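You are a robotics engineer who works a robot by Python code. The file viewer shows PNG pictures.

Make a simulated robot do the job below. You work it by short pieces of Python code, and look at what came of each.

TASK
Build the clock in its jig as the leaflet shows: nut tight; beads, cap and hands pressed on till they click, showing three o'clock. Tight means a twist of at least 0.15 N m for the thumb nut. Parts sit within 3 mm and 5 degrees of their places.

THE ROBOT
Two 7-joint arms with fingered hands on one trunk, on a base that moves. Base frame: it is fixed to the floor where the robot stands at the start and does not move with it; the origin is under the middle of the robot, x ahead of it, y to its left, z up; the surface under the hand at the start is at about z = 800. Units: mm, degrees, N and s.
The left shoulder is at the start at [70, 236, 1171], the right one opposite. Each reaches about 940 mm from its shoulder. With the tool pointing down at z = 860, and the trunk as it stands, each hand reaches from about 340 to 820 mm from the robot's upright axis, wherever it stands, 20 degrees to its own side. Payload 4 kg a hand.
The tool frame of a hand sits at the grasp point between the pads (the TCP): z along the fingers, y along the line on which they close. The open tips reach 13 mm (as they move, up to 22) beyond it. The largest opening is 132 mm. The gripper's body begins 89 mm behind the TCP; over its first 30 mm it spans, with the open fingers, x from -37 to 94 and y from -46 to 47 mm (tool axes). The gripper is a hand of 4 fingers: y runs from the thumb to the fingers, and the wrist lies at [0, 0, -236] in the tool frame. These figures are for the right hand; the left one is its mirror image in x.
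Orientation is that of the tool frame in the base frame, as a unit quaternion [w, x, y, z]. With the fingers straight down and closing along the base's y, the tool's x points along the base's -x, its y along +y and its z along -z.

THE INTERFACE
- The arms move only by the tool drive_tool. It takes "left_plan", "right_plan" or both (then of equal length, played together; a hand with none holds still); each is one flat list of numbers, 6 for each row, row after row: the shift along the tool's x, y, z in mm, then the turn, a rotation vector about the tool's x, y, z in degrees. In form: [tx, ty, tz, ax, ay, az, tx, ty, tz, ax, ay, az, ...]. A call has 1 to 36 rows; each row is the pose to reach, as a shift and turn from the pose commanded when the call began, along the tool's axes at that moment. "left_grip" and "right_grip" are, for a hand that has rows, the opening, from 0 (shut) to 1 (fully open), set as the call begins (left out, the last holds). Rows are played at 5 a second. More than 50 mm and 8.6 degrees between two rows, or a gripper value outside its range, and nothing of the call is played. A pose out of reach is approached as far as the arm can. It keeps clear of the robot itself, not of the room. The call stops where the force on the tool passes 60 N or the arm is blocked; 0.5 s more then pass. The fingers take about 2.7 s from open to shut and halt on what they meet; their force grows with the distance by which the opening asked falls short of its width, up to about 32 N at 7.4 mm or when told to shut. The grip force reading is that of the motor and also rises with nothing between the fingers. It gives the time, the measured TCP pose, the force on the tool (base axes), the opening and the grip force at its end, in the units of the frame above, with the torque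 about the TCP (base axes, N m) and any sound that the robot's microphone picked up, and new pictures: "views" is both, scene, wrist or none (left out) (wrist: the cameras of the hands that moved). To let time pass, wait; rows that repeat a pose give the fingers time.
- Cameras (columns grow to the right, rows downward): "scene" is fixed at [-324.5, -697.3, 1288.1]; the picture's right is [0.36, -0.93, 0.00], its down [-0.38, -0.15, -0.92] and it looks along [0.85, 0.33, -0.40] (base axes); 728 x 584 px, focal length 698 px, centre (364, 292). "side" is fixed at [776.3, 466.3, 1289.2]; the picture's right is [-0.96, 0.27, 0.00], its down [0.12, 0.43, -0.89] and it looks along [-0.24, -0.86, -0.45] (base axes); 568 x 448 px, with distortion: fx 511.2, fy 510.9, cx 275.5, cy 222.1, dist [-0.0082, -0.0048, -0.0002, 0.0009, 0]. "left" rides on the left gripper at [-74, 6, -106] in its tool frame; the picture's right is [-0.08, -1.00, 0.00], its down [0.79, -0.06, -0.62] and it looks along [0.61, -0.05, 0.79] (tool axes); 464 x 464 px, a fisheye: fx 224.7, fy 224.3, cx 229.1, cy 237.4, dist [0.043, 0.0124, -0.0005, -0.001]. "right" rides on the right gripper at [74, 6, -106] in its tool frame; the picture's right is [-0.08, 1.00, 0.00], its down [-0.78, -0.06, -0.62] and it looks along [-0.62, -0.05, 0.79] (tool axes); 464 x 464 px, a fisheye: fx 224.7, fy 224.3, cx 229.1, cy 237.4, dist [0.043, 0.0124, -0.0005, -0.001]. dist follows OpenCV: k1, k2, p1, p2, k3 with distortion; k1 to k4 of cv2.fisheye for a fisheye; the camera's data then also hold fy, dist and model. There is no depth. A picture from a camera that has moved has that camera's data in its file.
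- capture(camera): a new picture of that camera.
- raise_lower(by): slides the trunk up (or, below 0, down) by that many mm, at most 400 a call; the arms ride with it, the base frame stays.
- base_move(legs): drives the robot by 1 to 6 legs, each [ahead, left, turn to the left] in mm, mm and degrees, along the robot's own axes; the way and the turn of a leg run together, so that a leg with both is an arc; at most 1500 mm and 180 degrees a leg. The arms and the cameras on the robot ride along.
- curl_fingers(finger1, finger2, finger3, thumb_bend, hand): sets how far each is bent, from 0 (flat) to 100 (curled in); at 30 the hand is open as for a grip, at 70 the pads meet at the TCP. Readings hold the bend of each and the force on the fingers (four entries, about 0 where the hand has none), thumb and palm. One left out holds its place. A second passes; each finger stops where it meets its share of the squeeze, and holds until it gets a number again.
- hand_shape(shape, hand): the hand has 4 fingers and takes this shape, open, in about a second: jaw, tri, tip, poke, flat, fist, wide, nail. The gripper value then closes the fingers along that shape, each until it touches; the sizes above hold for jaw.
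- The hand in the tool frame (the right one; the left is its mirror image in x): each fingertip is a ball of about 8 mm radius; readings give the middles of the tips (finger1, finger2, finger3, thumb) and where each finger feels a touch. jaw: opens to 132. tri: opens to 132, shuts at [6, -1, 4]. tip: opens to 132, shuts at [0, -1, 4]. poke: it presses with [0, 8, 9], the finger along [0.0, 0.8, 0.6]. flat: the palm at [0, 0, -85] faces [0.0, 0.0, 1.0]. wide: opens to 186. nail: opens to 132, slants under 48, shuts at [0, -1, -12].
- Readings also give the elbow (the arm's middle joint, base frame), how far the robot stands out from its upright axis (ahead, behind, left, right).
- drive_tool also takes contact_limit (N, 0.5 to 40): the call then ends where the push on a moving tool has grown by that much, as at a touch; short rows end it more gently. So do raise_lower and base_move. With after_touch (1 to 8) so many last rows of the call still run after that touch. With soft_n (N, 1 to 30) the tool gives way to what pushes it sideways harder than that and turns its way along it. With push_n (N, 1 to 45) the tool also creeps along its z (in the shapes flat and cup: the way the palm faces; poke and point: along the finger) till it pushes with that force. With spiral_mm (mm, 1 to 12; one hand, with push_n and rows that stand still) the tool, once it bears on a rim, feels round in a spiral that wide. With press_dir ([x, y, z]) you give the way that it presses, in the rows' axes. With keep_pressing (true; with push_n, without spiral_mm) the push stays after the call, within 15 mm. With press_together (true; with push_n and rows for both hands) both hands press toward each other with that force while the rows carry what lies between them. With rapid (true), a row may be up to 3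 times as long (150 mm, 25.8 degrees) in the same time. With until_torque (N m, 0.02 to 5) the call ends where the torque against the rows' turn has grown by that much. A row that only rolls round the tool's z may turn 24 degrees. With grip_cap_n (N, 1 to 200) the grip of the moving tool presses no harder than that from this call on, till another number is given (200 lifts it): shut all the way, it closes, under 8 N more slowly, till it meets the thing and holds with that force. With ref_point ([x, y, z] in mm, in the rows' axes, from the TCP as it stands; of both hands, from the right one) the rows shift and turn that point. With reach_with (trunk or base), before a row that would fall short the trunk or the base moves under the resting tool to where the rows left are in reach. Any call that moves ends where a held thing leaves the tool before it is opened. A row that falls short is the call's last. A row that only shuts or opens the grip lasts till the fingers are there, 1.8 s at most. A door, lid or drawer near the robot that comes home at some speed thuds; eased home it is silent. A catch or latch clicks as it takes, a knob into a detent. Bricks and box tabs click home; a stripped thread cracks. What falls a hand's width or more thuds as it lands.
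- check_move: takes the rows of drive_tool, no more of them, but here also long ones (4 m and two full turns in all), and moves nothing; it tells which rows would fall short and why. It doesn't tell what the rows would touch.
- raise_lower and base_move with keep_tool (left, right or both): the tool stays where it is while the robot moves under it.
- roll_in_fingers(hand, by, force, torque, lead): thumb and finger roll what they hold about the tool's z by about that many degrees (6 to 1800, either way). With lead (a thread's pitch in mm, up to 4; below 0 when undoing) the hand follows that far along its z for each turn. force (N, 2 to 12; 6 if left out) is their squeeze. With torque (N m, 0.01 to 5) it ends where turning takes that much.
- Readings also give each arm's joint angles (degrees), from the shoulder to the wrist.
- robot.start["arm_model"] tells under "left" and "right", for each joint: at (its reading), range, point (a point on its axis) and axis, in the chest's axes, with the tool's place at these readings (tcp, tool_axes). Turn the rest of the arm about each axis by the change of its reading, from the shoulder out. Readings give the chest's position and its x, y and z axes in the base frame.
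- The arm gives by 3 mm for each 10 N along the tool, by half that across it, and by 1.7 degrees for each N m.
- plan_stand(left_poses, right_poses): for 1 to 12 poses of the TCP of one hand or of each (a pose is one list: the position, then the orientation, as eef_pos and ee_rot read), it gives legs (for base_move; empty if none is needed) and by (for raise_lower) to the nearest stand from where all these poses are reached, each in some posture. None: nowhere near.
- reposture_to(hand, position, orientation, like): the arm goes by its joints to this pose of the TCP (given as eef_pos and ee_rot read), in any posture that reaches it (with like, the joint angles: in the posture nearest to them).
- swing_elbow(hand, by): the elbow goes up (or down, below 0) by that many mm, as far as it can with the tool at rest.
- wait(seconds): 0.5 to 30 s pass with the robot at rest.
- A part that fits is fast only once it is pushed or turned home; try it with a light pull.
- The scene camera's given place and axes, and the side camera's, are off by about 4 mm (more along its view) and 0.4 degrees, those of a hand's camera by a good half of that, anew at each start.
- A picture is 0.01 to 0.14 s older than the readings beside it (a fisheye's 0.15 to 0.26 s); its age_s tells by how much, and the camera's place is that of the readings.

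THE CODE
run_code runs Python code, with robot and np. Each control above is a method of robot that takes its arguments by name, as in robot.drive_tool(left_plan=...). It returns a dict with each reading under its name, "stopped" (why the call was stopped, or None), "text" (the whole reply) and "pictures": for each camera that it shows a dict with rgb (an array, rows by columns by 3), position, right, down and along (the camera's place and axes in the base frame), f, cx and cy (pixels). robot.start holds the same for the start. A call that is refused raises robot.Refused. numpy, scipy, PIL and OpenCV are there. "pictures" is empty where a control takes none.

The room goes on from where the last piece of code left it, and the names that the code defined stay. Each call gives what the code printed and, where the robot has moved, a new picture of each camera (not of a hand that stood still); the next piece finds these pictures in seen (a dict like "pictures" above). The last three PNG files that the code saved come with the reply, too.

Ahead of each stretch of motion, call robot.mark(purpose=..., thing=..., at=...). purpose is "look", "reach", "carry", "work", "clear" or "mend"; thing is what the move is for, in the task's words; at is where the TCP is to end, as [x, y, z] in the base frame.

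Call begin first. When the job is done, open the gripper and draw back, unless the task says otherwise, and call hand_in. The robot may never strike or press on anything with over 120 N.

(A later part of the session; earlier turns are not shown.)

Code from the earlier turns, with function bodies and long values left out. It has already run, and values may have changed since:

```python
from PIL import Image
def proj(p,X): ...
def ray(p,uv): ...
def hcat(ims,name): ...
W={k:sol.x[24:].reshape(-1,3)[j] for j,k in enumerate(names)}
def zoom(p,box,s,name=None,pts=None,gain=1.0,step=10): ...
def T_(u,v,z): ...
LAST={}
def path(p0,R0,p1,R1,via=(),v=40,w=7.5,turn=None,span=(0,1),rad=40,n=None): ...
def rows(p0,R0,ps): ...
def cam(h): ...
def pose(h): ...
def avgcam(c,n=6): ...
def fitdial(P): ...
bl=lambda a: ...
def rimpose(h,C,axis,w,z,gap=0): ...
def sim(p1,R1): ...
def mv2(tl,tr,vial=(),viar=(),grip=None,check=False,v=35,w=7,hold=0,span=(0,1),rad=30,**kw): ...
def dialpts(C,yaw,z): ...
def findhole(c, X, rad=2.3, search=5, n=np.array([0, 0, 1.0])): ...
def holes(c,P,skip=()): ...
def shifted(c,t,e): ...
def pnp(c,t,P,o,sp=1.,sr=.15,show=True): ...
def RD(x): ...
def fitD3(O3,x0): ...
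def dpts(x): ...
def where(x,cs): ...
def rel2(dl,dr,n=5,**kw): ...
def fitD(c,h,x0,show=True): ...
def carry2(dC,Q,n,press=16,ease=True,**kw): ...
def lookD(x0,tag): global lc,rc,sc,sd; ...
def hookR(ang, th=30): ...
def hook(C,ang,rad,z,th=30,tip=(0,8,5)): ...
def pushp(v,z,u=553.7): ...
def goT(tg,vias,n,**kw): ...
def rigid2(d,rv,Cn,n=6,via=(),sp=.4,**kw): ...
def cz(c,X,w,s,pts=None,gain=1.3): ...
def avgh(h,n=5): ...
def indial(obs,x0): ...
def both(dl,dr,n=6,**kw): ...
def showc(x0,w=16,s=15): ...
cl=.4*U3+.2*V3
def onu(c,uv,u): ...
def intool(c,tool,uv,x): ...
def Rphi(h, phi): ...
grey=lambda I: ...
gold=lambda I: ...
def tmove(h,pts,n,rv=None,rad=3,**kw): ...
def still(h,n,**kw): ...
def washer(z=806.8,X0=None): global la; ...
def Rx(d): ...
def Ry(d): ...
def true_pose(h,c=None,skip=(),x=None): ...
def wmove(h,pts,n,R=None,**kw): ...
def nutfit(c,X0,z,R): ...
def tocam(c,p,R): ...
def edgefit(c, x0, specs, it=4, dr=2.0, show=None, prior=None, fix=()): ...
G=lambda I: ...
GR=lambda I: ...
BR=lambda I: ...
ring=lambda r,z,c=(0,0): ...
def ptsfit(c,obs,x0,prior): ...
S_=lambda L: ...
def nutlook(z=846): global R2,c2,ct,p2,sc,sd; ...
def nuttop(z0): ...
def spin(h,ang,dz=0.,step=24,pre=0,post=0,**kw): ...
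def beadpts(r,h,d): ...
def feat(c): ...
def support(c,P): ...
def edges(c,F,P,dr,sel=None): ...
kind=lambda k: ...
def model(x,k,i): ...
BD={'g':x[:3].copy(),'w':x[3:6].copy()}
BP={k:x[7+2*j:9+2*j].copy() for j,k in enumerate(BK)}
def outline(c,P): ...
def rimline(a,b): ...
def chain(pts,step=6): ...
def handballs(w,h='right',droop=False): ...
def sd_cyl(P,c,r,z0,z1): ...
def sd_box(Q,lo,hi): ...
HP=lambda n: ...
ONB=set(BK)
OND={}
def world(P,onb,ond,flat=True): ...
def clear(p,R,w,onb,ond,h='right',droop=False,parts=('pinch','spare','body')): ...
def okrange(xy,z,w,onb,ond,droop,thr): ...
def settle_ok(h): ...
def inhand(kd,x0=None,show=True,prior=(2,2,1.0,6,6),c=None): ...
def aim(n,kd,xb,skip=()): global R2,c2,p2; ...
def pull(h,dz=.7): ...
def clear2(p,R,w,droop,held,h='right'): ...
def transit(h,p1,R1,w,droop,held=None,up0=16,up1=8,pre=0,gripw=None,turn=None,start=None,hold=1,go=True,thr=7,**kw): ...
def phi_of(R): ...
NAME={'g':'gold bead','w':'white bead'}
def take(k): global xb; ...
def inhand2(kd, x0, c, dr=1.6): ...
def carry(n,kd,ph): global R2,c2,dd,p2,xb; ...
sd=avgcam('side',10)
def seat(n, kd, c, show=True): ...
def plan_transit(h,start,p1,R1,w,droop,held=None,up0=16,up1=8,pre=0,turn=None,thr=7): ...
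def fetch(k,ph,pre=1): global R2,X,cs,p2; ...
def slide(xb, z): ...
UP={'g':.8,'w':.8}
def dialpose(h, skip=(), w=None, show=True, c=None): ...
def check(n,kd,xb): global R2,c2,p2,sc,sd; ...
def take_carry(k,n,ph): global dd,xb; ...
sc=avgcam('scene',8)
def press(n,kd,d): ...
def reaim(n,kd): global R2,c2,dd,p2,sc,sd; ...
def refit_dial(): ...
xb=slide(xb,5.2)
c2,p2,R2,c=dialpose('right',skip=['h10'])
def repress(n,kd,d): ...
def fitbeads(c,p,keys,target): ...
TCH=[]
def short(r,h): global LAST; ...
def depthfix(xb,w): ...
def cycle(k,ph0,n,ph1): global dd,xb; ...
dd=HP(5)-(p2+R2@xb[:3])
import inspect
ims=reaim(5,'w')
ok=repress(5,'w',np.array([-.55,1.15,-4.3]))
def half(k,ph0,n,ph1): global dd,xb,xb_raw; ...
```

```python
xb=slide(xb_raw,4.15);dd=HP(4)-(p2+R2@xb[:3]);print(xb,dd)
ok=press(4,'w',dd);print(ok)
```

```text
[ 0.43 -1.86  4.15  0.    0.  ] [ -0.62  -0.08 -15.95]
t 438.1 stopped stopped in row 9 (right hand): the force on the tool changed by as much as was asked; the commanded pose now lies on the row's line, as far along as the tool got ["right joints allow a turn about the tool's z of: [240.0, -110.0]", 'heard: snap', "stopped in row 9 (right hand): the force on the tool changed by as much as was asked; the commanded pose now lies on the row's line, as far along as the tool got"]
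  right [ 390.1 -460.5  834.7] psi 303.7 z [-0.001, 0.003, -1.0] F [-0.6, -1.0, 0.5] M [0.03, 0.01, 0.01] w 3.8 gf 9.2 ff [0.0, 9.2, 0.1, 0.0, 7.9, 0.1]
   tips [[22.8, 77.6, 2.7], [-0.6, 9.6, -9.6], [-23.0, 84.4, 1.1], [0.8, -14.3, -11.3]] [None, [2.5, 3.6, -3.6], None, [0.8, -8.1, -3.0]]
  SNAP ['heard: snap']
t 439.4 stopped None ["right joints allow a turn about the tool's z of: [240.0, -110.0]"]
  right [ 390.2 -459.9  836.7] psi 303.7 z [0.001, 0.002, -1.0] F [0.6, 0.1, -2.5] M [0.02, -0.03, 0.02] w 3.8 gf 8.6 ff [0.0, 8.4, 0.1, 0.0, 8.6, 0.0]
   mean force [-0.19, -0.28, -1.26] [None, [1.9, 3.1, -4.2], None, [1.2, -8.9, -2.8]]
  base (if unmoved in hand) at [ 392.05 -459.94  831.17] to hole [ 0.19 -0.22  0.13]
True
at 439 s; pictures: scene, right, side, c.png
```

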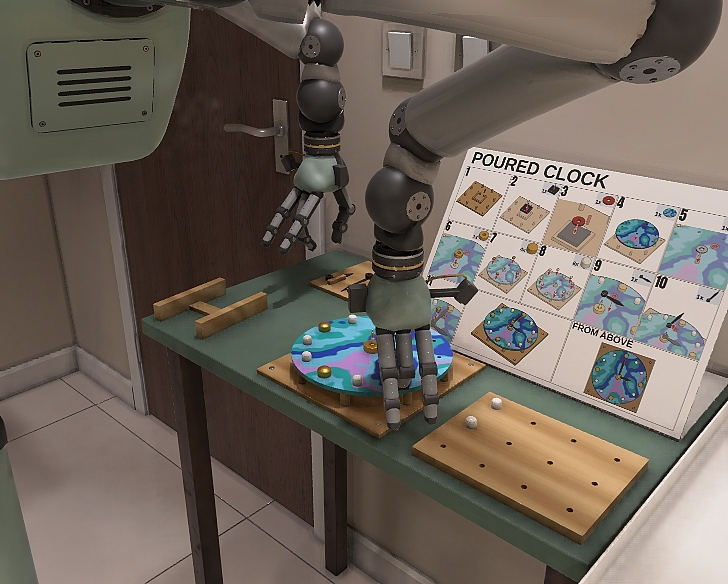

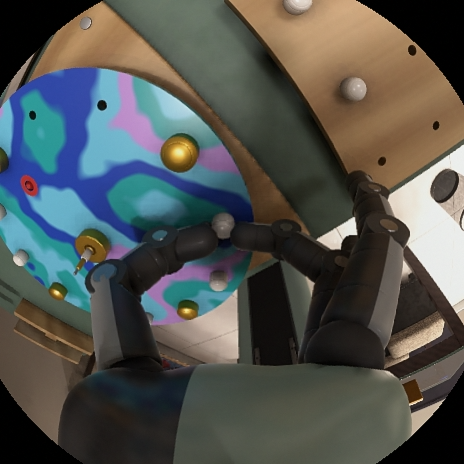

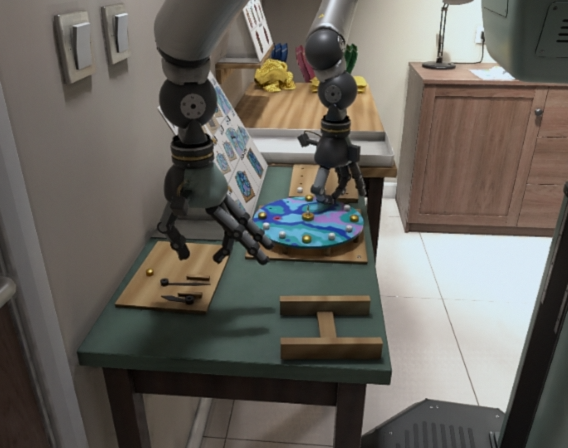

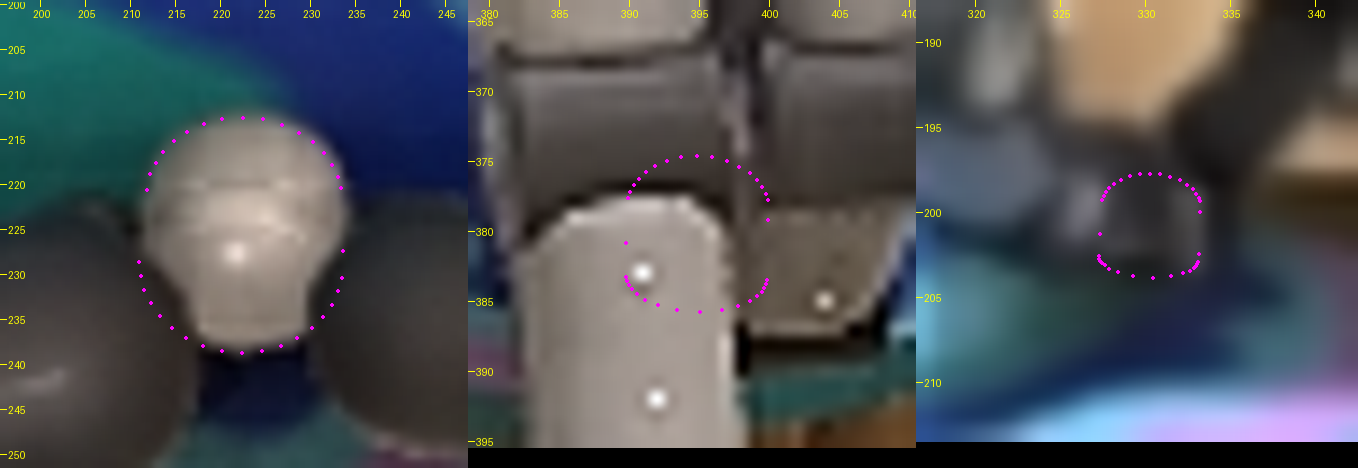

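```python
half('b10',284,2,284)
```

```text
transit z 856 clearance 16.7 h4 rows 10 turn 49
  t 442.8 stop None [] [ 367.2 -564.8  829.6] F [-0.4, 0.0, -1.1] w 25.4 [0.1, 0.0, 0.1, 0.0, 0.0, 0.0] q [86.1, 48.5, -124.5, 115.1, -56.3, -17.3, -138.2]
  t 443.3 stop None [] [ 367.2 -564.8  830. ] F [0.2, 0.7, 0.8] w 25.4 [0.0, 0.0, 0.0, 0.0, 0.1, 0.0] q [86.1, 48.5, -124.4, 115.1, -56.3, -17.4, -138.1]
  beads {'b10': 36, 'b20': 36} holes {'b00': [-0.7, -0.1], 'b01': [-0.5, 0.1], 'b12': [-0.1, -0.1], 'b21': [-0.2, -0.4], 'b22': [0.0, -0.5], 'b23': [0.2, -0.3]} shift [ 1.5  -0.12 -0.04 -0.05  0.01  0.32] own [0.12 0.12] tcp z 829.5
  z used 829.7 bead in tool [ 0.21 -1.09 18.93]
  transit z 861 clearance 20.5 dial rows 7 turn -1
  t 444.8 stop None [] [ 367.9 -566.1  811.3] F [-0.3, -0.3, 0.4] w 25.4 [0.0, 0.1, 0.0, 0.0, 0.0, 0.1] q [83.9, 47.6, -124.8, 112.7, -54.3, -18.0, -139.7]
  t 446.7 stop None [] [ 367.  -566.2  813.1] F [0.0, -1.2, 2.8] w 7.0 [1.2, 3.5, 1.6, 0.0, 3.5, 0.1] q [84.0, 47.5, -124.8, 112.8, -54.6, -18.3, -139.4]
   [[23.6, 94.3, -5.0], [-0.2, 8.2, -10.7], [-22.8, 93.8, -5.5], [0.3, -14.8, -13.8]] [[23.1, 94.4, 0.5], [1.1, 4.7, -5.4], [-22.6, 94.4, 2.4], [-0.4, -9.1, -6.1]]
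Traceback (most recent call last):
  File "code161", line 2, in <module>
    half('b10',284,2,284)
    ~~~~^^^^^^^^^^^^^^^^^
  File "code159", line 5, in half
    ims=take_carry(k,n,ph1);hcat([i1.resize((468,468))]+ims,'a.png');xb_raw=xb.copy()
  File "code145", line 53, in take_carry
    assert r['right_finger forces'][1]>4 and abs(r['right_grip_width']-(2*BD[kd][0]-8))<3.5,'grip looks wrong'
           ^^^^^^^^^^^^^^^^^^^^^^^^^^^^^^^^^^^^^^^^^^^^^^^^^^^^^^^^^^^^^^^^^^^^^^^^^^^^^^^^
AssertionError: grip looks wrong
at 447 s; pictures: scene, right, side
```

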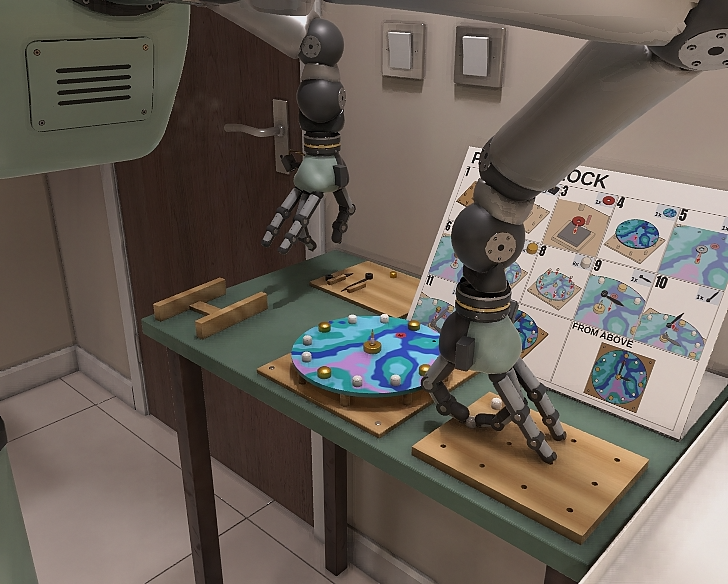

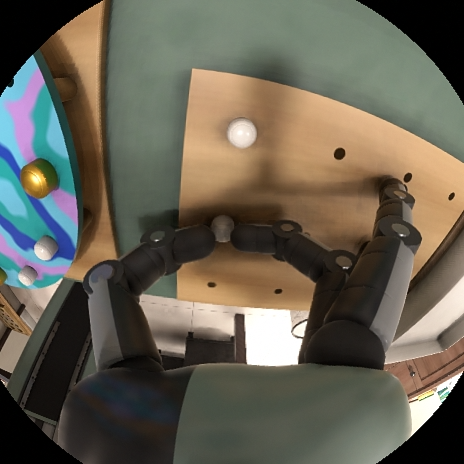

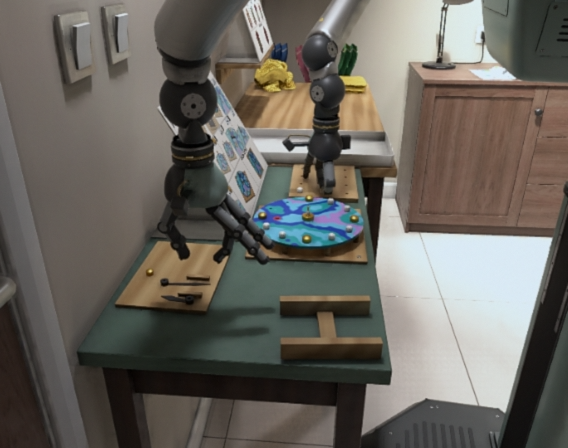

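```python
r=short(robot.wait(seconds=0.5),'right');print(r['right_fingertips'],r['right_touch'],r['right_grasp_force'])
c=avgh('right',3);p,R=pose('right');print(p)
hcat([cz(c,p+R@[0,-2,2],30,10,gain=2.2)],'a.png')
```

```text
t 447.2 stop None [] [ 367.2 -566.5  813.5] F [-0.4, -2.2, 2.9] w 5.9 [3.0, 6.8, 1.0, 0.1, 6.8, 0.1] q [84.1, 47.4, -124.8, 112.9, -54.8, -18.6, -139.1]
[[23.2, 91.4, -4.7], [-0.2, 8.2, -10.7], [-22.2, 92.3, -5.3], [-0.1, -15.6, -12.2]] [[22.8, 91.7, 2.3], [0.4, 4.1, -5.2], [-22.5, 92.9, 2.0], [0.8, -8.6, -5.5]] 9.3
[ 367.62 -566.06  811.43]
at 447 s; pictures: scene, side, a.png
```

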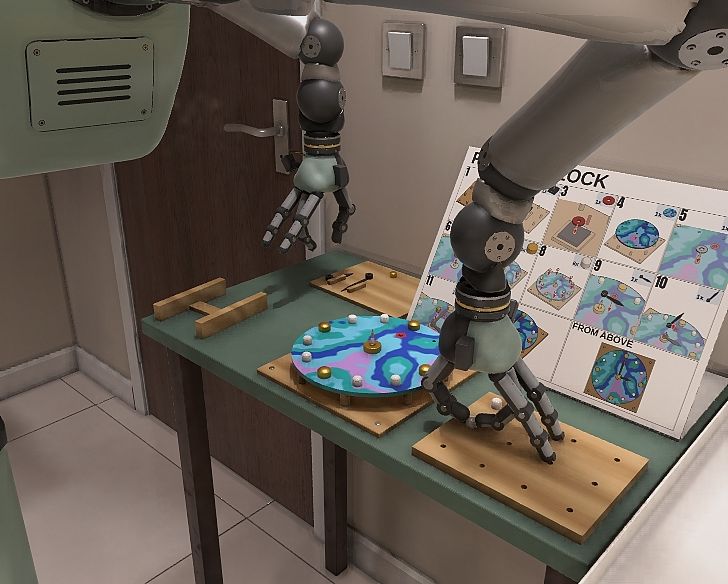

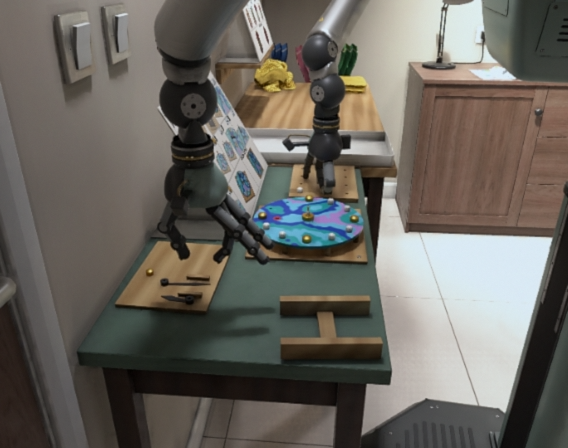

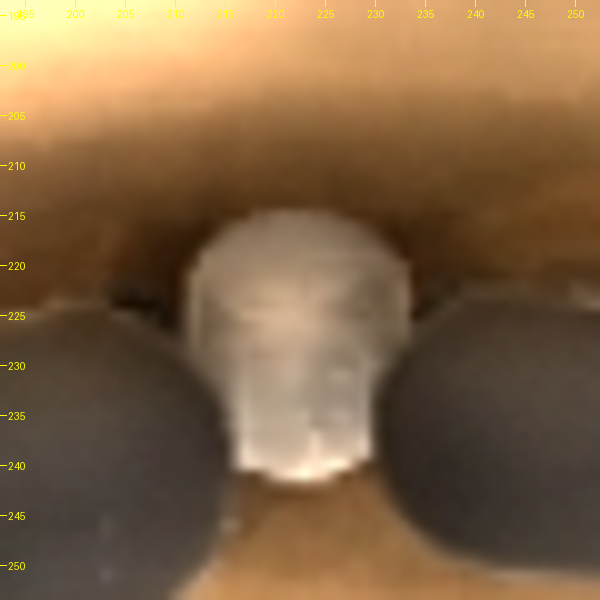

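```python
def carry_only(kd,n,ph,x0):
    global xb,dd,xb_raw
    xb=np.array([*x0,0,0.]);Rb=Rphi('r',ph);tg=np.r_[HP(n)[:2],846.]-Rb@xb[:3]
    held=np.array([[*xb[:2],xb[2]-4,BD[kd][0]],[*xb[:2],xb[2]+3,3]])
    a=plan_transit('right',pose('right'),tg,Rb,13,True,held=held,up0=14,up1=6,thr=5.5)
    robot.mark(purpose='carry',thing=NAME[kd],at=(tg-[0,0,14]).round(1).tolist())
    r=short(robot.drive_tool(**a),'right');assert not r['stopped']
    short(robot.wait(seconds=0.5),'right');c=avgh('right',3)
    for dr in(3.,1.6):
        s=inhand2(kd,xb,c,dr);xb[:2]+=s[:2]
    print('  xb',xb,LAST['right_fingertips']);xb_raw=xb.copy()
    return reaim(n,kd)
cs,p2,R2,X,im=fitbeads(avgh('right',3),pose('right')[0],ONB|{'b10'},'b10');print('bead in tool',R2.T@(X-p2),p2)
ims=carry_only('w',2,284,[0.,-2.,2.2]);hcat(ims,'a.png');print(depthfix(xb,LAST['right_grip_width']),TCH[-3:])
```

```text
beads {'b10': 12, 'b20': 36} holes {'b00': [-0.3, 0.4], 'b01': [-0.0, 0.3], 'b21': [-0.1, -1.1]} shift [ 2.53  0.28  2.42 -0.01 -0.02  0.7 ] own [ 0.69 -0.27] tcp z 813.8
bead in tool [-0.46 -2.31  3.11] [ 370.15 -565.78  813.85]
  transit z 860 clearance 20.5 dial rows 7 turn -0
  t 449.1 stop None [] [ 478.5 -494.4  851.3] F [-0.2, -0.4, -0.7] w 4.6 [0.0, 8.1, 0.1, 0.0, 8.0, 0.1] q [87.3, 28.9, -118.2, 103.5, -61.4, -9.0, -127.2]
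  t 449.6 stop None [] [ 478.7 -494.   851.1] F [0.0, -0.1, 0.2] w 4.6 [0.1, 8.2, 0.1, 0.1, 7.9, 0.0] q [87.3, 28.9, -118.2, 103.6, -61.3, -9.1, -127.3]
  shift in hand [ 0.6   0.25 -0.43] 15 5
  shift in hand [ 0.05  0.   -0.41] 15 5
  xb [ 0.65 -1.74  2.2   0.    0.  ] [[22.6, 78.3, 4.6], [-0.1, 9.6, -9.5], [-23.1, 78.0, 3.9], [-0.1, -15.6, -12.2]]
  dialpose [-0.11  0.01  0.04 -0.12 -0.01  0.12] {'h1': [0.2, -0.1]} {3: [0.2, -0.2], 9: [-0.2, -0.0], 12: [-0.2, 0.2], 11: [0.1, -0.0], 10: [0.1, 0.2], 8: [-0.3, 0.1], 5: [-0.2, -0.1], 4: [0.0, 0.1]}
  dialpose [-0.17  0.05  0.09 -0.15 -0.01  0.1 ] {'h1': [0.2, -0.0], 'h2': [0.1, -0.5]} {3: [0.2, -0.1], 9: [-0.1, -0.1], 12: [-0.2, 0.2], 11: [0.1, 0.0], 10: [0.1, 0.2], 8: [-0.3, 0.1], 5: [-0.3, -0.0], 4: [-0.0, 0.1]}
  base at [ 480.28 -492.66  847.81] to hole [ -1.93   0.13 -16.51] readings z 849.9103781319048 851.1 850.0037690243468 [None, [1.1, 4.9, -3.9], None, [0.2, -9.7, -3.6]]
  zw 3.960000000000001 xt -0.32999999999999996
[-0.49 -1.86  3.8   0.    0.  ] [0.6000000000000001, 0.6, 0.65]
at 450 s; pictures: scene, right, side, a.png
```

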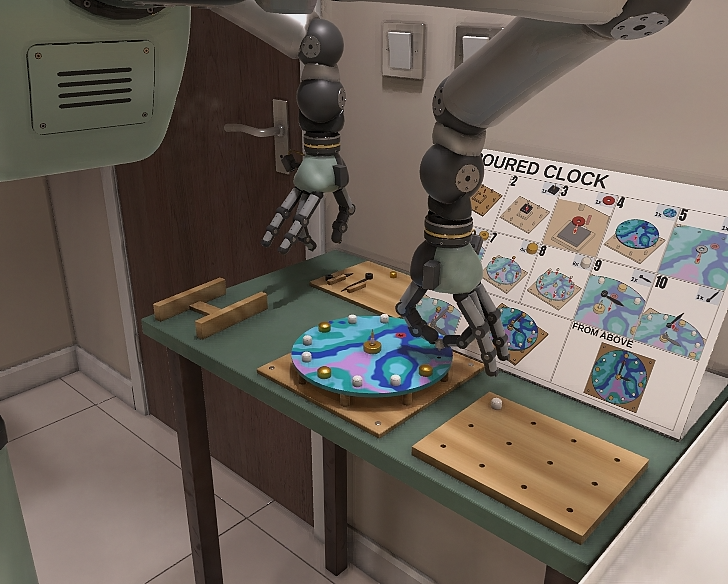

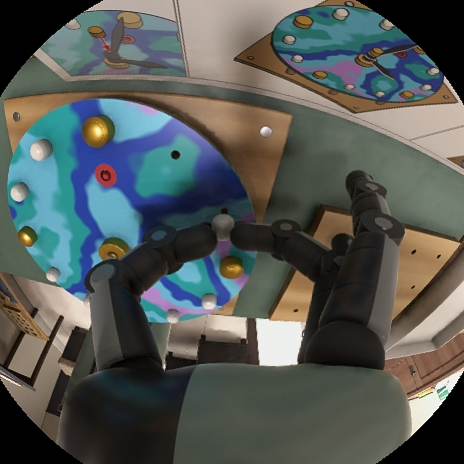

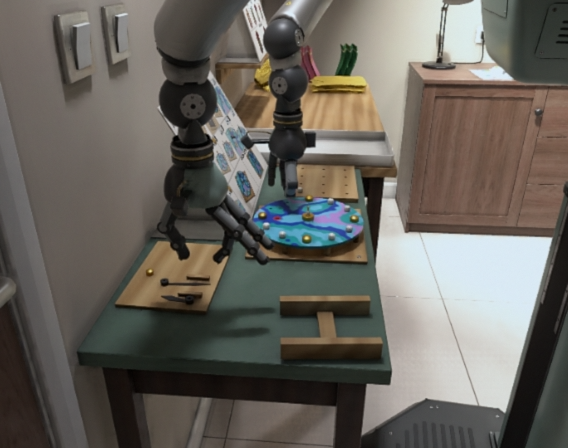

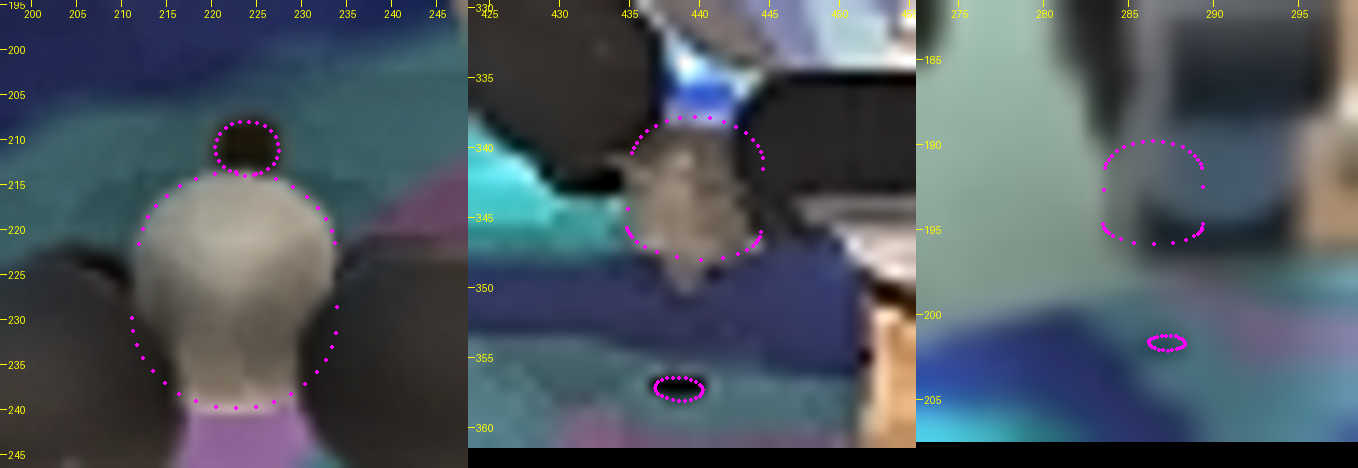

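```python
xb=slide(xb_raw,3.3);xb[1]-=.25;dd=HP(2)-(p2+R2@xb[:3]);print(xb,dd)
ok=press(2,'w',dd);print(ok)
```

```text
[-0.13 -2.07  3.3   0.    0.  ] [ -1.2   -0.3  -15.41]
t 451.9 stopped stopped in row 9 (right hand): the force on the tool changed by as much as was asked; the commanded pose now lies on the row's line, as far along as the tool got ["right joints allow a turn about the tool's z of: [310.0, -50.0]", 'heard: snap', "stopped in row 9 (right hand): the force on the tool changed by as much as was asked; the commanded pose now lies on the row's line, as far along as the tool got"]
  right [ 476.  -494.   834.7] psi 353.0 z [0.004, 0.004, -1.0] F [0.5, -0.9, -1.5] M [-0.01, 0.0, -0.02] w 5.0 gf 8.8 ff [0.0, 8.2, 0.0, 0.0, 7.6, 0.0]
   tips [[22.6, 78.3, 4.6], [-0.8, 9.1, -10.9], [-23.1, 78.0, 3.9], [-0.1, -15.6, -12.2]] [None, [0.9, 4.1, -4.0], None, [0.2, -9.2, -3.6]]
  SNAP ['heard: snap']
t 452.8 stopped None ["right joints allow a turn about the tool's z of: [310.0, -50.0]"]
  right [ 476.  -493.9  835. ] psi 353.0 z [0.004, 0.004, -1.0] F [-0.1, 0.3, -1.4] M [-0.02, 0.02, -0.03] w 4.9 gf 8.3 ff [0.0, 7.8, 0.0, 0.0, 7.4, 0.1]
   mean force [-0.65, -0.37, -1.7] [None, [0.7, 4.4, -4.0], None, [0.8, -9.2, -4.2]]
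  base (if unmoved in hand) at [ 478.05 -492.57  830.73] to hole [0.31 0.04 0.57]
True
at 453 s; pictures: scene, right, side, c.png
```

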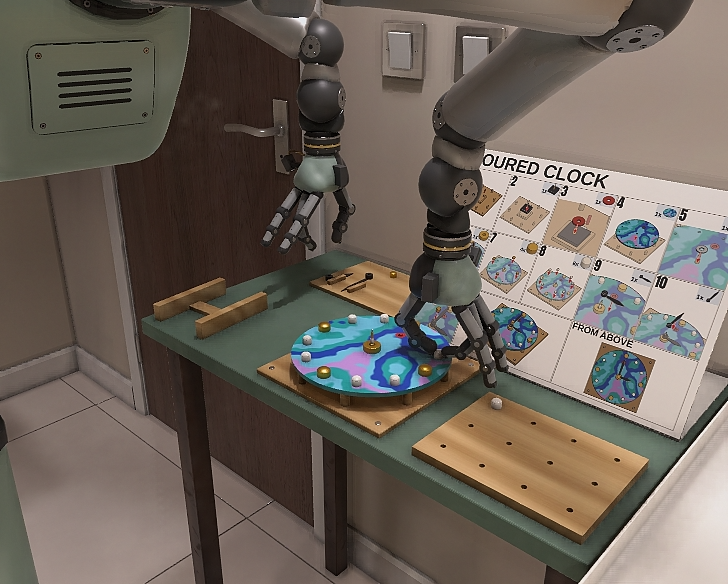

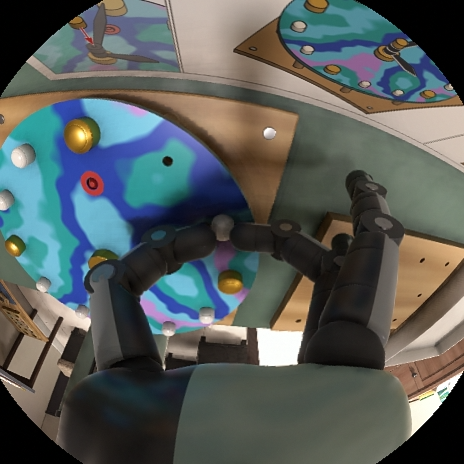

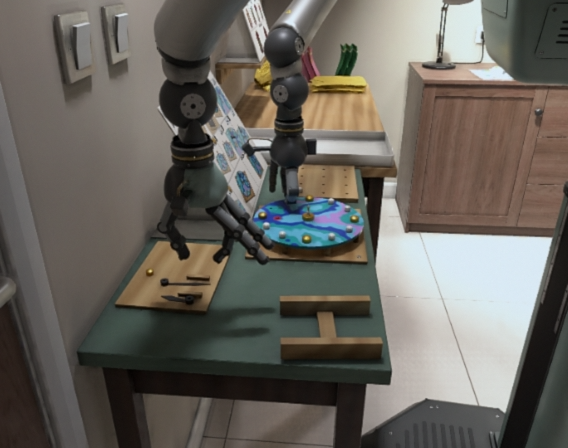

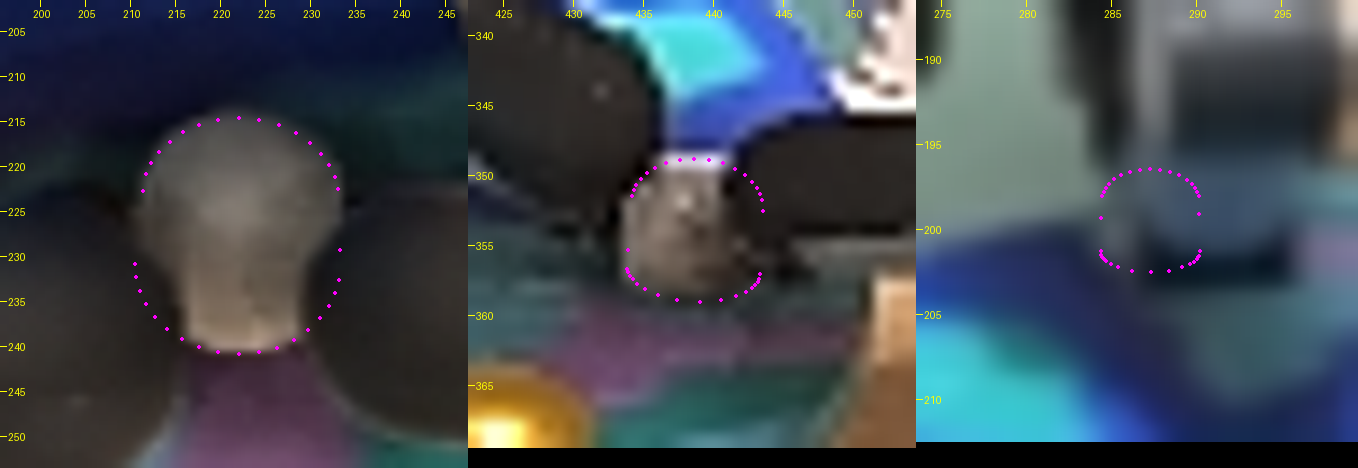

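```python
src=inspect.getsource(take_carry)
src=src.replace("    assert r['right_finger forces'][1]>4","    if r['right_finger forces'][1]<=4:r=short(robot.wait(seconds=0.5),'right')\n    assert r['right_finger forces'][1]>4")
exec(src)
for ph in (274,278,280,282,284,286,290):
    Rb=Rphi('r',ph);print(ph,[ (part,clear(np.r_[HP(1)[:2],834.]-Rb@[0,-2,0],Rb,25,set(),OND,droop=True,parts=(part,))) for part in ('pinch','spare','body')])
half('b20',283,1,282)
```

```text
274 [('pinch', (1.5, 'pinch:h12')), ('spare', (17.1, 'spare:jig')), ('body', (22.0, 'body:leaflet'))]
278 [('pinch', (3.3, 'pinch:h12')), ('spare', (12.7, 'spare:leaflet')), ('body', (22.0, 'body:leaflet'))]
280 [('pinch', (4.3, 'pinch:h12')), ('spare', (10.4, 'spare:leaflet')), ('body', (22.2, 'body:leaflet'))]
282 [('pinch', (5.3, 'pinch:h12')), ('spare', (8.2, 'spare:leaflet')), ('body', (22.4, 'body:leaflet'))]
284 [('pinch', (6.3, 'pinch:h12')), ('spare', (6.0, 'spare:leaflet')), ('body', (22.6, 'body:leaflet'))]
286 [('pinch', (7.4, 'pinch:h12')), ('spare', (3.8, 'spare:leaflet')), ('body', (23.0, 'body:leaflet'))]
290 [('pinch', (9.6, 'pinch:h12')), ('spare', (-0.8, 'spare:leaflet')), ('body', (24.0, 'body:leaflet'))]
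  transit z 855 clearance 15.1 h2 rows 7 turn -1
  t 455.9 stop None [] [ 422.1 -585.1  829.3] F [1.1, -0.6, -0.1] w 25.0 [0.0, 0.0, 0.0, 0.0, 0.0, 0.0] q [86.8, 43.5, -122.2, 105.1, -57.1, -10.8, -140.1]
  t 456.4 stop None [] [ 421.9 -584.8  829.4] F [0.2, 0.3, 0.5] w 25.0 [0.0, 0.0, 0.0, 0.0, 0.0, 0.0] q [86.8, 43.5, -122.2, 105.2, -57.2, -10.8, -140.0]
  beads {'b20': 36} holes {'b00': [-0.2, -0.2], 'b01': [-0.3, -0.0], 'b02': [-0.1, 0.1], 'b10': [-0.0, -0.3], 'b11': [-0.1, -0.3], 'b22': [0.1, -0.5]} shift [ 1.47  1.21  0.3  -0.01  0.05  0.43] own [-0.1  -0.04] tcp z 829.8
  z used 829.6 bead in tool [-2.33 -1.95 18.89]
  transit z 861 clearance 15.3 h2 rows 8 turn -2
  t 457.6 stop None [] [ 418.9 -584.   813.1] F [0.2, -0.1, 0.0] w 25.0 [0.0, 0.0, 0.0, 0.0, 0.0, 0.0] q [84.7, 42.8, -122.6, 103.7, -55.4, -11.9, -140.9]
  t 459.3 stop None [] [ 419.  -584.5  812.5] F [-0.8, -1.1, 1.2] w 7.2 [0.0, 5.1, 0.6, 0.0, 4.3, 0.0] q [84.7, 42.9, -122.6, 103.7, -55.4, -11.9, -140.9]
   [[22.6, 94.5, -5.6], [0.1, 10.2, -10.6], [-22.7, 96.3, -6.3], [0.6, -15.1, -12.9]] [None, [0.7, 4.7, -6.1], [-22.7, 96.0, 0.6], [1.6, -9.6, -4.6]]
  t 461.4 stop None [] [ 519.8 -476.   850. ] F [-0.4, 0.8, -0.3] w 5.1 [0.0, 7.7, 0.0, 0.0, 7.8, 0.0] q [86.5, 22.2, -116.4, 95.4, -62.4, -5.7, -125.1]
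  t 461.9 stop None [] [ 519.7 -475.9  850. ] F [-0.1, 0.4, -0.7] w 5.1 [0.0, 7.8, 0.0, 0.1, 7.7, 0.0] q [86.5, 22.3, -116.4, 95.5, -62.4, -5.8, -125.1]
  shift in hand [-0.19  0.43 -0.96] 15 5
  shift in hand [ 0.07  0.01 -0.81] 15 5
  xb [-0.12 -1.56  3.2   0.    0.  ] [[22.4, 89.8, -2.3], [0.1, 10.2, -10.6], [-22.9, 80.4, 2.8], [-0.1, -15.0, -11.6]]
  dialpose [ 0.56 -0.04 -1.28 -0.03 -0.01  0.39] {} {3: [0.2, -0.3], 6: [-0.6, 0.3], 9: [0.0, -0.0], 12: [-0.1, 0.6], 11: [0.1, -0.4], 10: [-0.2, -0.1], 5: [0.0, 0.0], 4: [0.3, -0.1]}
  base at [ 521.63 -474.3   845.29] to hole [  0.1    1.45 -13.99] readings z 849.7648028382008 850.0 848.4818970443285 [None, [0.6, 3.8, -5.5], None, [1.3, -8.6, -4.1]]
  zw 3.3600000000000008 xt -0.02000000000000013
  raw [-0.12 -1.56  3.2   0.    0.  ] final xb [-0.15 -1.56  3.25  0.    0.  ] [  0.13   1.44 -13.94] w 5.1 [1.15, 1.2999999999999998, 0.95]
at 462 s; pictures: scene, right, side, a.png
```

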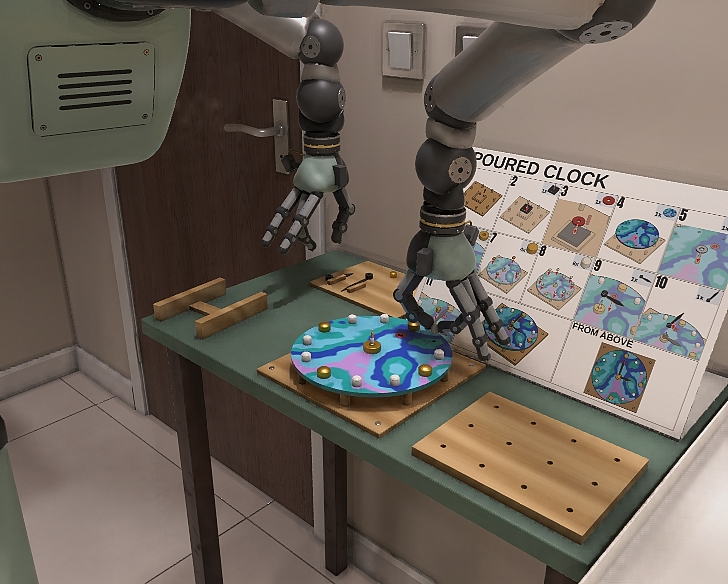

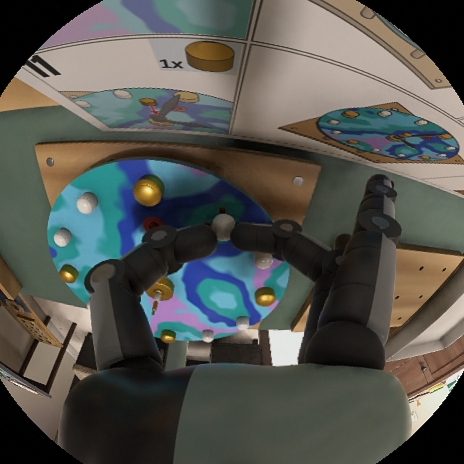

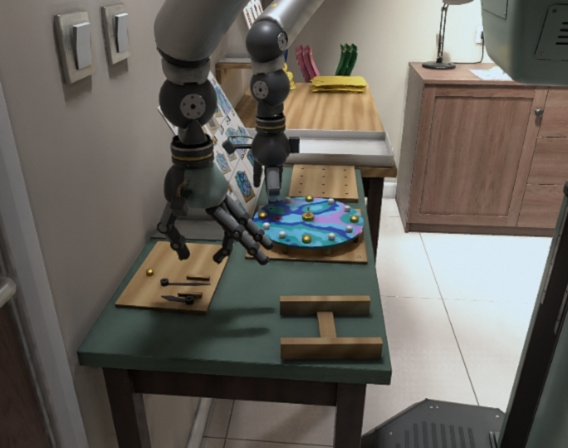

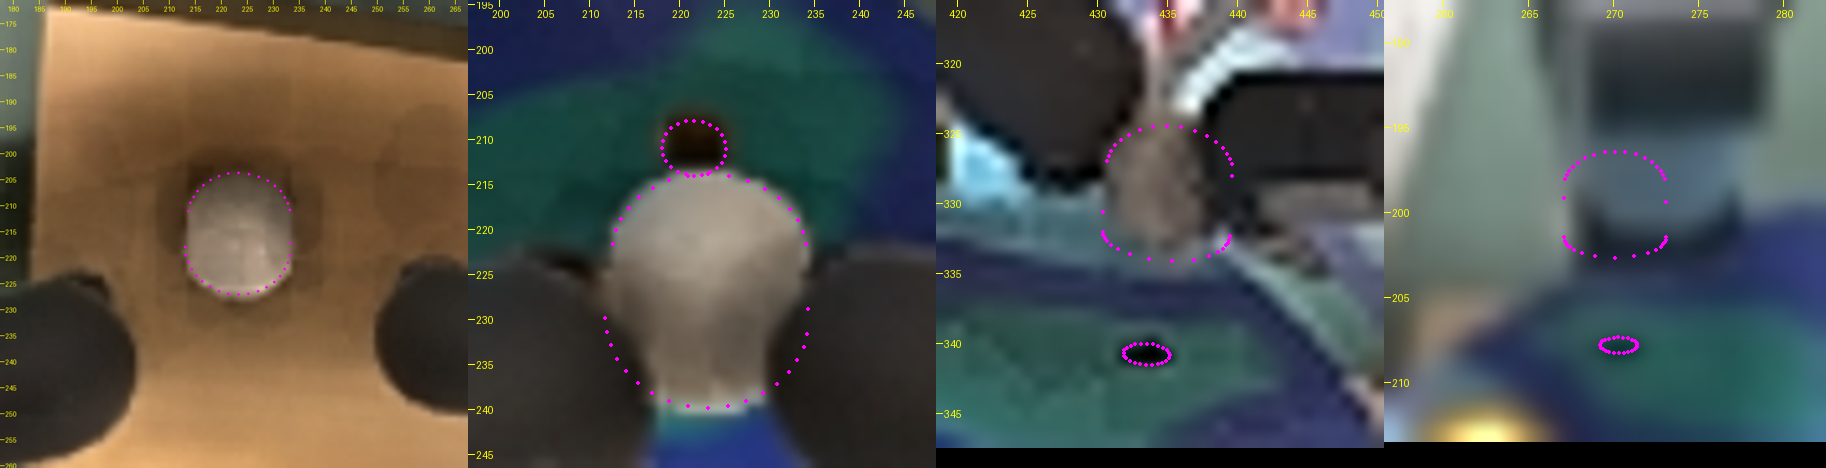

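```python
c=avgh('right',4);p,R=pose('right')
u=findhole(c2,HP(1));print(u,proj(c2,HP(1)))
for u in ([221.6,210.2],):
    for z in (848.5,849.2,849.8):
        ct=tocam(c2,p2,R2);d=ray(ct,u);dz=z-831.3;X=ct['position']+d*(dz-ct['position'][2])/d[2];print(z,'hole in tool',X,'move',R2@(X-xb[:3]))
c3,p3,R3,_=dialpose('right',c=c);print(p3,HP(1)-(p3+R3@xb[:3]))
```

```text
[221.78 210.47] [[221.62 210.98]]
848.5 hole in tool [ 0.33 -2.9  17.2 ] move [  0.7    1.3  -13.94]
849.2 hole in tool [-0.09 -2.96 17.9 ] move [  0.29   1.43 -14.64]
849.8 hole in tool [-0.45 -3.01 18.5 ] move [ -0.05   1.54 -15.24]
  dialpose [ 0.46  0.03 -1.28 -0.05 -0.02  0.38] {'h1': [0.1, -0.4]} {3: [0.1, -0.2], 6: [-0.6, 0.2], 9: [0.1, -0.0], 12: [-0.1, 0.7], 11: [0.1, -0.3], 10: [-0.2, -0.0], 5: [-0.0, 0.1], 4: [0.2, 0.0]}
[ 521.39 -475.79  848.48] [  0.23   1.36 -13.94]
at 462 s; pictures: none, as the robot has not moved
```

```python
dd=np.array([.05,1.25,-15.]);ok=press(1,'w',dd);print(ok)
```

```text
t 464.3 stopped stopped in row 9 (right hand): the force on the tool changed by as much as was asked; the commanded pose now lies on the row's line, as far along as the tool got ["right joints allow a turn about the tool's z of: [310.0, -60.0]", 'heard: snap', "stopped in row 9 (right hand): the force on the tool changed by as much as was asked; the commanded pose now lies on the row's line, as far along as the tool got"]
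  right [ 519.8 -474.2  834.6] psi 350.4 z [-0.002, 0.004, -1.0] F [-0.7, -0.6, -0.2] M [0.06, -0.02, 0.0] w 4.9 gf 9.2 ff [0.1, 6.8, 0.0, 0.0, 7.8, 0.1]
   tips [[22.4, 89.8, -2.3], [0.2, 10.4, -10.4], [-22.9, 80.4, 2.8], [-0.6, -14.0, -11.7]] [None, [1.0, 5.5, -5.0], None, [1.6, -8.1, -2.9]]
  SNAP ['heard: snap']
t 465.3 stopped None ["right joints allow a turn about the tool's z of: [310.0, -60.0]"]
  right [ 519.4 -474.3  835.8] psi 350.4 z [0.0, 0.004, -1.0] F [-0.3, 0.7, -1.5] M [-0.01, 0.03, 0.04] w 5.1 gf 9.2 ff [0.1, 6.7, 0.0, 0.1, 7.8, 0.1]
   mean force [0.1, 0.45, -1.58] [None, [1.5, 5.6, -4.7], None, [0.1, -8.3, -2.4]]
  base (if unmoved in hand) at [ 520.98 -472.58  830.52] to hole [ 0.74 -0.27  0.78]
True
at 465 s; pictures: scene, right, side, c.png
```

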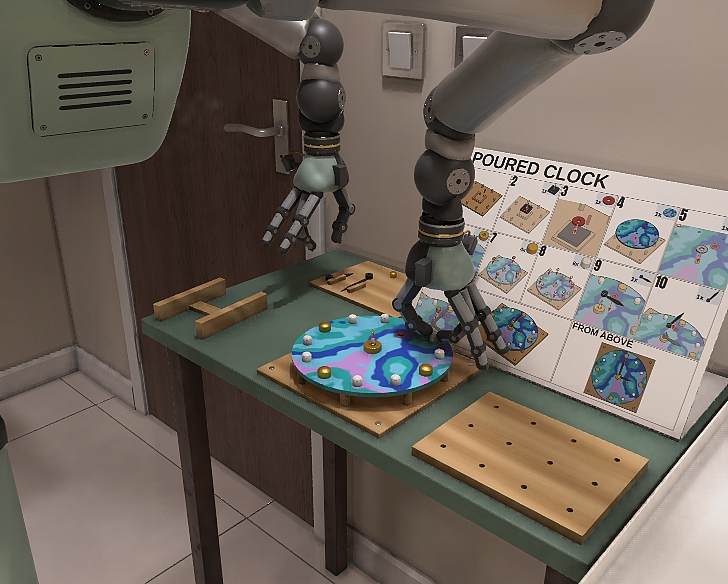

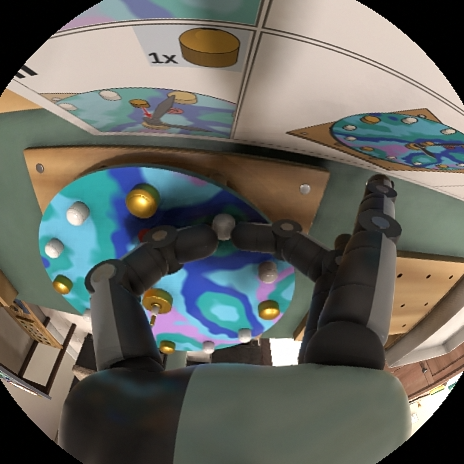

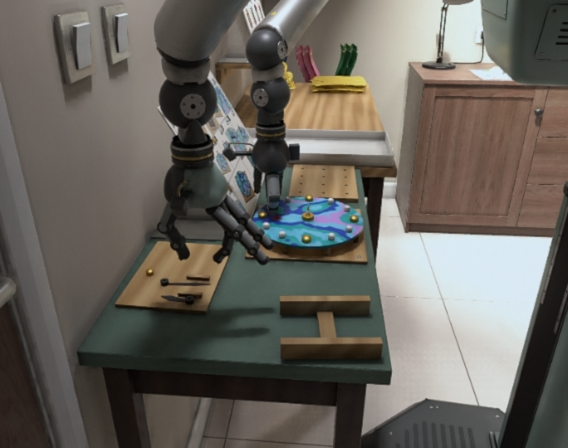

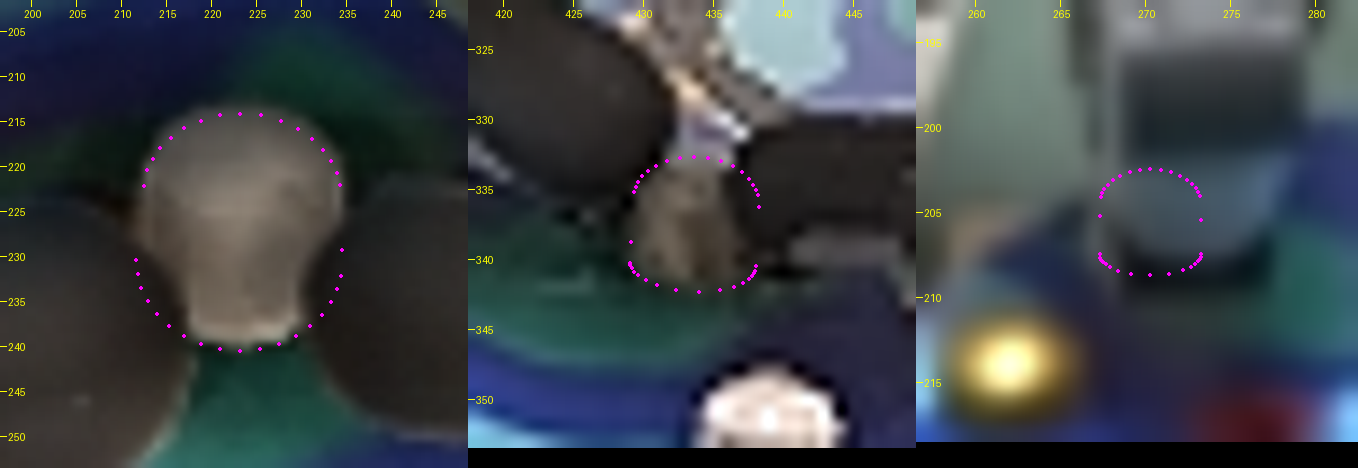

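```python
Rb=pose('right')[1];tg=T_(520,-450,900)
a=plan_transit('right',pose('right'),tg,Rb,25,False,pre=1,up1=-6,thr=5.5)
robot.mark(purpose='clear',thing='white bead',at=tg.round(1).tolist())
r=short(robot.drive_tool(**a,right_grip=25/132),'right')
sc=avgcam('scene',8);sd=avgcam('side',8);cl=avgh('left',6)
zoom(sc,(270,290,480,420),6,'a.png',gain=1.2)
Image.fromarray(np.clip(cl['rgb']*1.2,0,255).astype(np.uint8)).resize((1160,1160),Image.BICUBIC).save('b.png')
hcat([zoom(sc,(305,255,425,315),7,gain=1.3),zoom(sd,(120,255,230,315),7,gain=1.5)],'c.png')
print(W,pose('left'),LAST['left_joint angles'])
```

```text
code14:9: RuntimeWarning: invalid value encountered in divide
  A=b+(a-b)/la*ra;Cc=b+(c-b)/lc_*rc_
Traceback (most recent call last):
  File "code168", line 3, in <module>
    a=plan_transit('right',pose('right'),tg,Rb,25,False,pre=1,up1=-6,thr=5.5)
  File "code141", line 10, in plan_transit
    if min(cl)[0]>=thr:break
       ~~~^^^^
ValueError: min() iterable argument is empty
at 465 s; pictures: none, as the robot has not moved
```

```python
p0,R0=pose('right');tg=T_(520,-450,900)
via=[p0+[0,0,40]]
ps=path(p0,R0,tg,R0,via,8,3,rad=22)
print(min(clear2(p,R,25,True,None) for p,R in ps if np.linalg.norm(p[:2]-p0[:2])>4))
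ps=[(p0,R0)]+path(p0,R0,tg,R0,via,36,8,rad=22);a={'right_plan':rows(p0,R0,ps)};print(robot.check_move(**a)['text'])
robot.mark(purpose='clear',thing='white bead',at=tg.round(1).tolist())
r=short(robot.drive_tool(**a,right_grip=25/132),'right')
sc=avgcam('scene',8);sd=avgcam('side',8);cl=avgh('left',6)
zoom(sc,(270,290,480,420),6,'a.png',gain=1.2)
Image.fromarray(np.clip(cl['rgb']*1.2,0,255).astype(np.uint8)).resize((1160,1160),Image.BICUBIC).save('b.png')
hcat([zoom(sc,(305,255,425,315),7,gain=1.3),zoom(sd,(120,255,230,315),7,gain=1.5)],'c.png')
print(W,pose('left'),LAST['left_joint angles'])
```

```text
(33.04840875798133, 'leaflet')
every row is in reach
right fingertips at the last pose, as now bent (base frame): [[329.0, -700.0, 903.0], [320.0, -617.0, 911.0], [286.0, -682.0, 898.0], [324.0, -593.0, 913.0]]
  t 469.1 stop None [] [ 321.2 -607.3  902.4] F [-0.1, 0.4, 0.6] w 24.9 [0.0, 0.0, 0.1, 0.1, 0.1, 0.0] q [96.4, 64.5, -122.9, 125.9, -65.6, -13.1, -139.9]
{'dc': array([538.16, -98.02, 832.66]), 'dr': array([598.6 , -84.38, 832.78]), 'h12': array([627.8 , -78.02, 832.54]), 'h1': array([ 625.79, -125.64,  832.46]), 'h2': array([ 600.42, -165.8 ,  832.63]), 'h3': array([ 558.43, -187.85,  832.61]), 'h4': array([ 510.48, -186.25,  832.48]), 'h5': array([ 470.53, -160.32,  832.53]), 'h6': array([ 448.59, -118.14,  832.71]), 'h7': array([450.37, -70.76, 832.72]), 'h8': array([475.9 , -30.2 , 832.93]), 'h9': array([517.74,  -8.31, 832.87]), 'h10': array([565.44, -10.43, 832.7 ]), 'h11': array([605.66, -35.81, 832.71]), 'tmp': array([ 704.48, -189.98,  805.37]), 'tmm': array([ 622.37, -383.18,  806.06]), 'tpp': array([ 842.82, -249.32,  805.7 ]), 'red': array([ 676.71, -341.64,  808.79]), 'steel': array([ 748.62, -350.93,  807.22]), 'cap': array([ 782.42, -321.35,  810.85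]), 'mhub': array([ 760.2 , -283.29,  814.09]), 'hhub': array([ 726.37, -219.65,  813.82]), 'stip': array([ 819.75, -184.76,  855.4 ]), 'sbase': array([ 820.36, -184.33,  814.88]), 'mtip': array([ 685.82, -260.66,  806.88]), 'htip': array([ 770.04, -249.19,  807.03]), 'spp': array([ 590.15, -345.73,  806.63]), 'smp': array([ 408.19, -275.33,  806.55]), 'smm': array([ 337.89, -457.7 ,  807.02]), 'spm': array([ 519.65, -527.76,  806.67]), 'jpp': array([ 609.29, -336.64,  805.6 ]), 'jmp': array([ 399.5 , -256.42,  805.82]), 'jmm': array([ 318.2 , -466.52,  806.19]), 'jpm': array([ 527.87, -547.09,  805.95]), 'b00': array([ 316.7 , -544.14,  814.85]), 'b01': array([ 298.29, -592.97,  815.54]), 'b02': array([ 279.92, -641.8 ,  815.71]), 'b03': array([ 261.53, -690.22,  815.16]), 'b10': array([ 367.84, -563.62,  815.91]), 'b11': array([ 349.61, -612.43,  815.8 ]), 'b12': array([ 331.33, -660.96,  815.  ]), 'b13': array([ 312.91, -709.88,  815.87]), 'b20': array([ 419.3 , -583.16,  815.74]), 'b21': array([ 401.02, -631.73,  815.1 ]), 'b22': array([ 382.43, -680.55,  815.92]), 'b23': array([ 364.19, -729.28,  815.98]), 'nut': array([ 743.51, -392.71,  813.9 ]), 'pin': array([ 521.33, -424.08,  832.52]), 'p0': array([ 565.52, -399.41,  824.89]), 'p1': array([ 533.81, -327.95,  824.83]), 'p2': array([ 460.81, -299.95,  825.58]), 'p3': array([ 390.18, -331.68,  824.99]), 'p4': array([ 361.88, -404.46,  825.46]), 'p5': array([ 393.42, -475.48,  825.25]), 'p6': array([ 465.48, -503.77,  825.38]), 'p7': array([ 537.5 , -472.07,  825.18]), 'fmm': array([ 417.34, -422.7 ,  813.87]), 'fmp': array([ 443.1 , -354.62,  814.7 ]), 'fpm': array([ 483.56, -448.7 ,  815.08]), 'kmp': array([ 302.73, -510.91,  809.41]), 'kpp': array([ 451.84, -567.24,  810.42]), 'kmm': array([ 229.93, -705.83,  810.35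]), 'kpm': array([ 378.22, -762.4 ,  810.15]), 'mmp': array([ 803.69, -149.9 ,  813.14]), 'mmm': array([ 784.37, -200.59,  813.83]), 'mpm': array([ 834.81, -219.52,  813.45]), 'mpp': array([ 853.92, -168.07,  813.79]), 'sh': array([ 463.51, -402.  ,  864.34])} (array([ 700.19, -223.99,  892.88]), array([[-0.44, -0.9 , -0.  ],
       [-0.9 ,  0.44, -0.  ],
       [ 0.01,  0.  , -1.  ]])) [93.9, 33.1, -119.4, 93.9, -62.3, 1.6, -28.8]
at 469 s; pictures: scene, right, side, a.png, b.png, c.png
```

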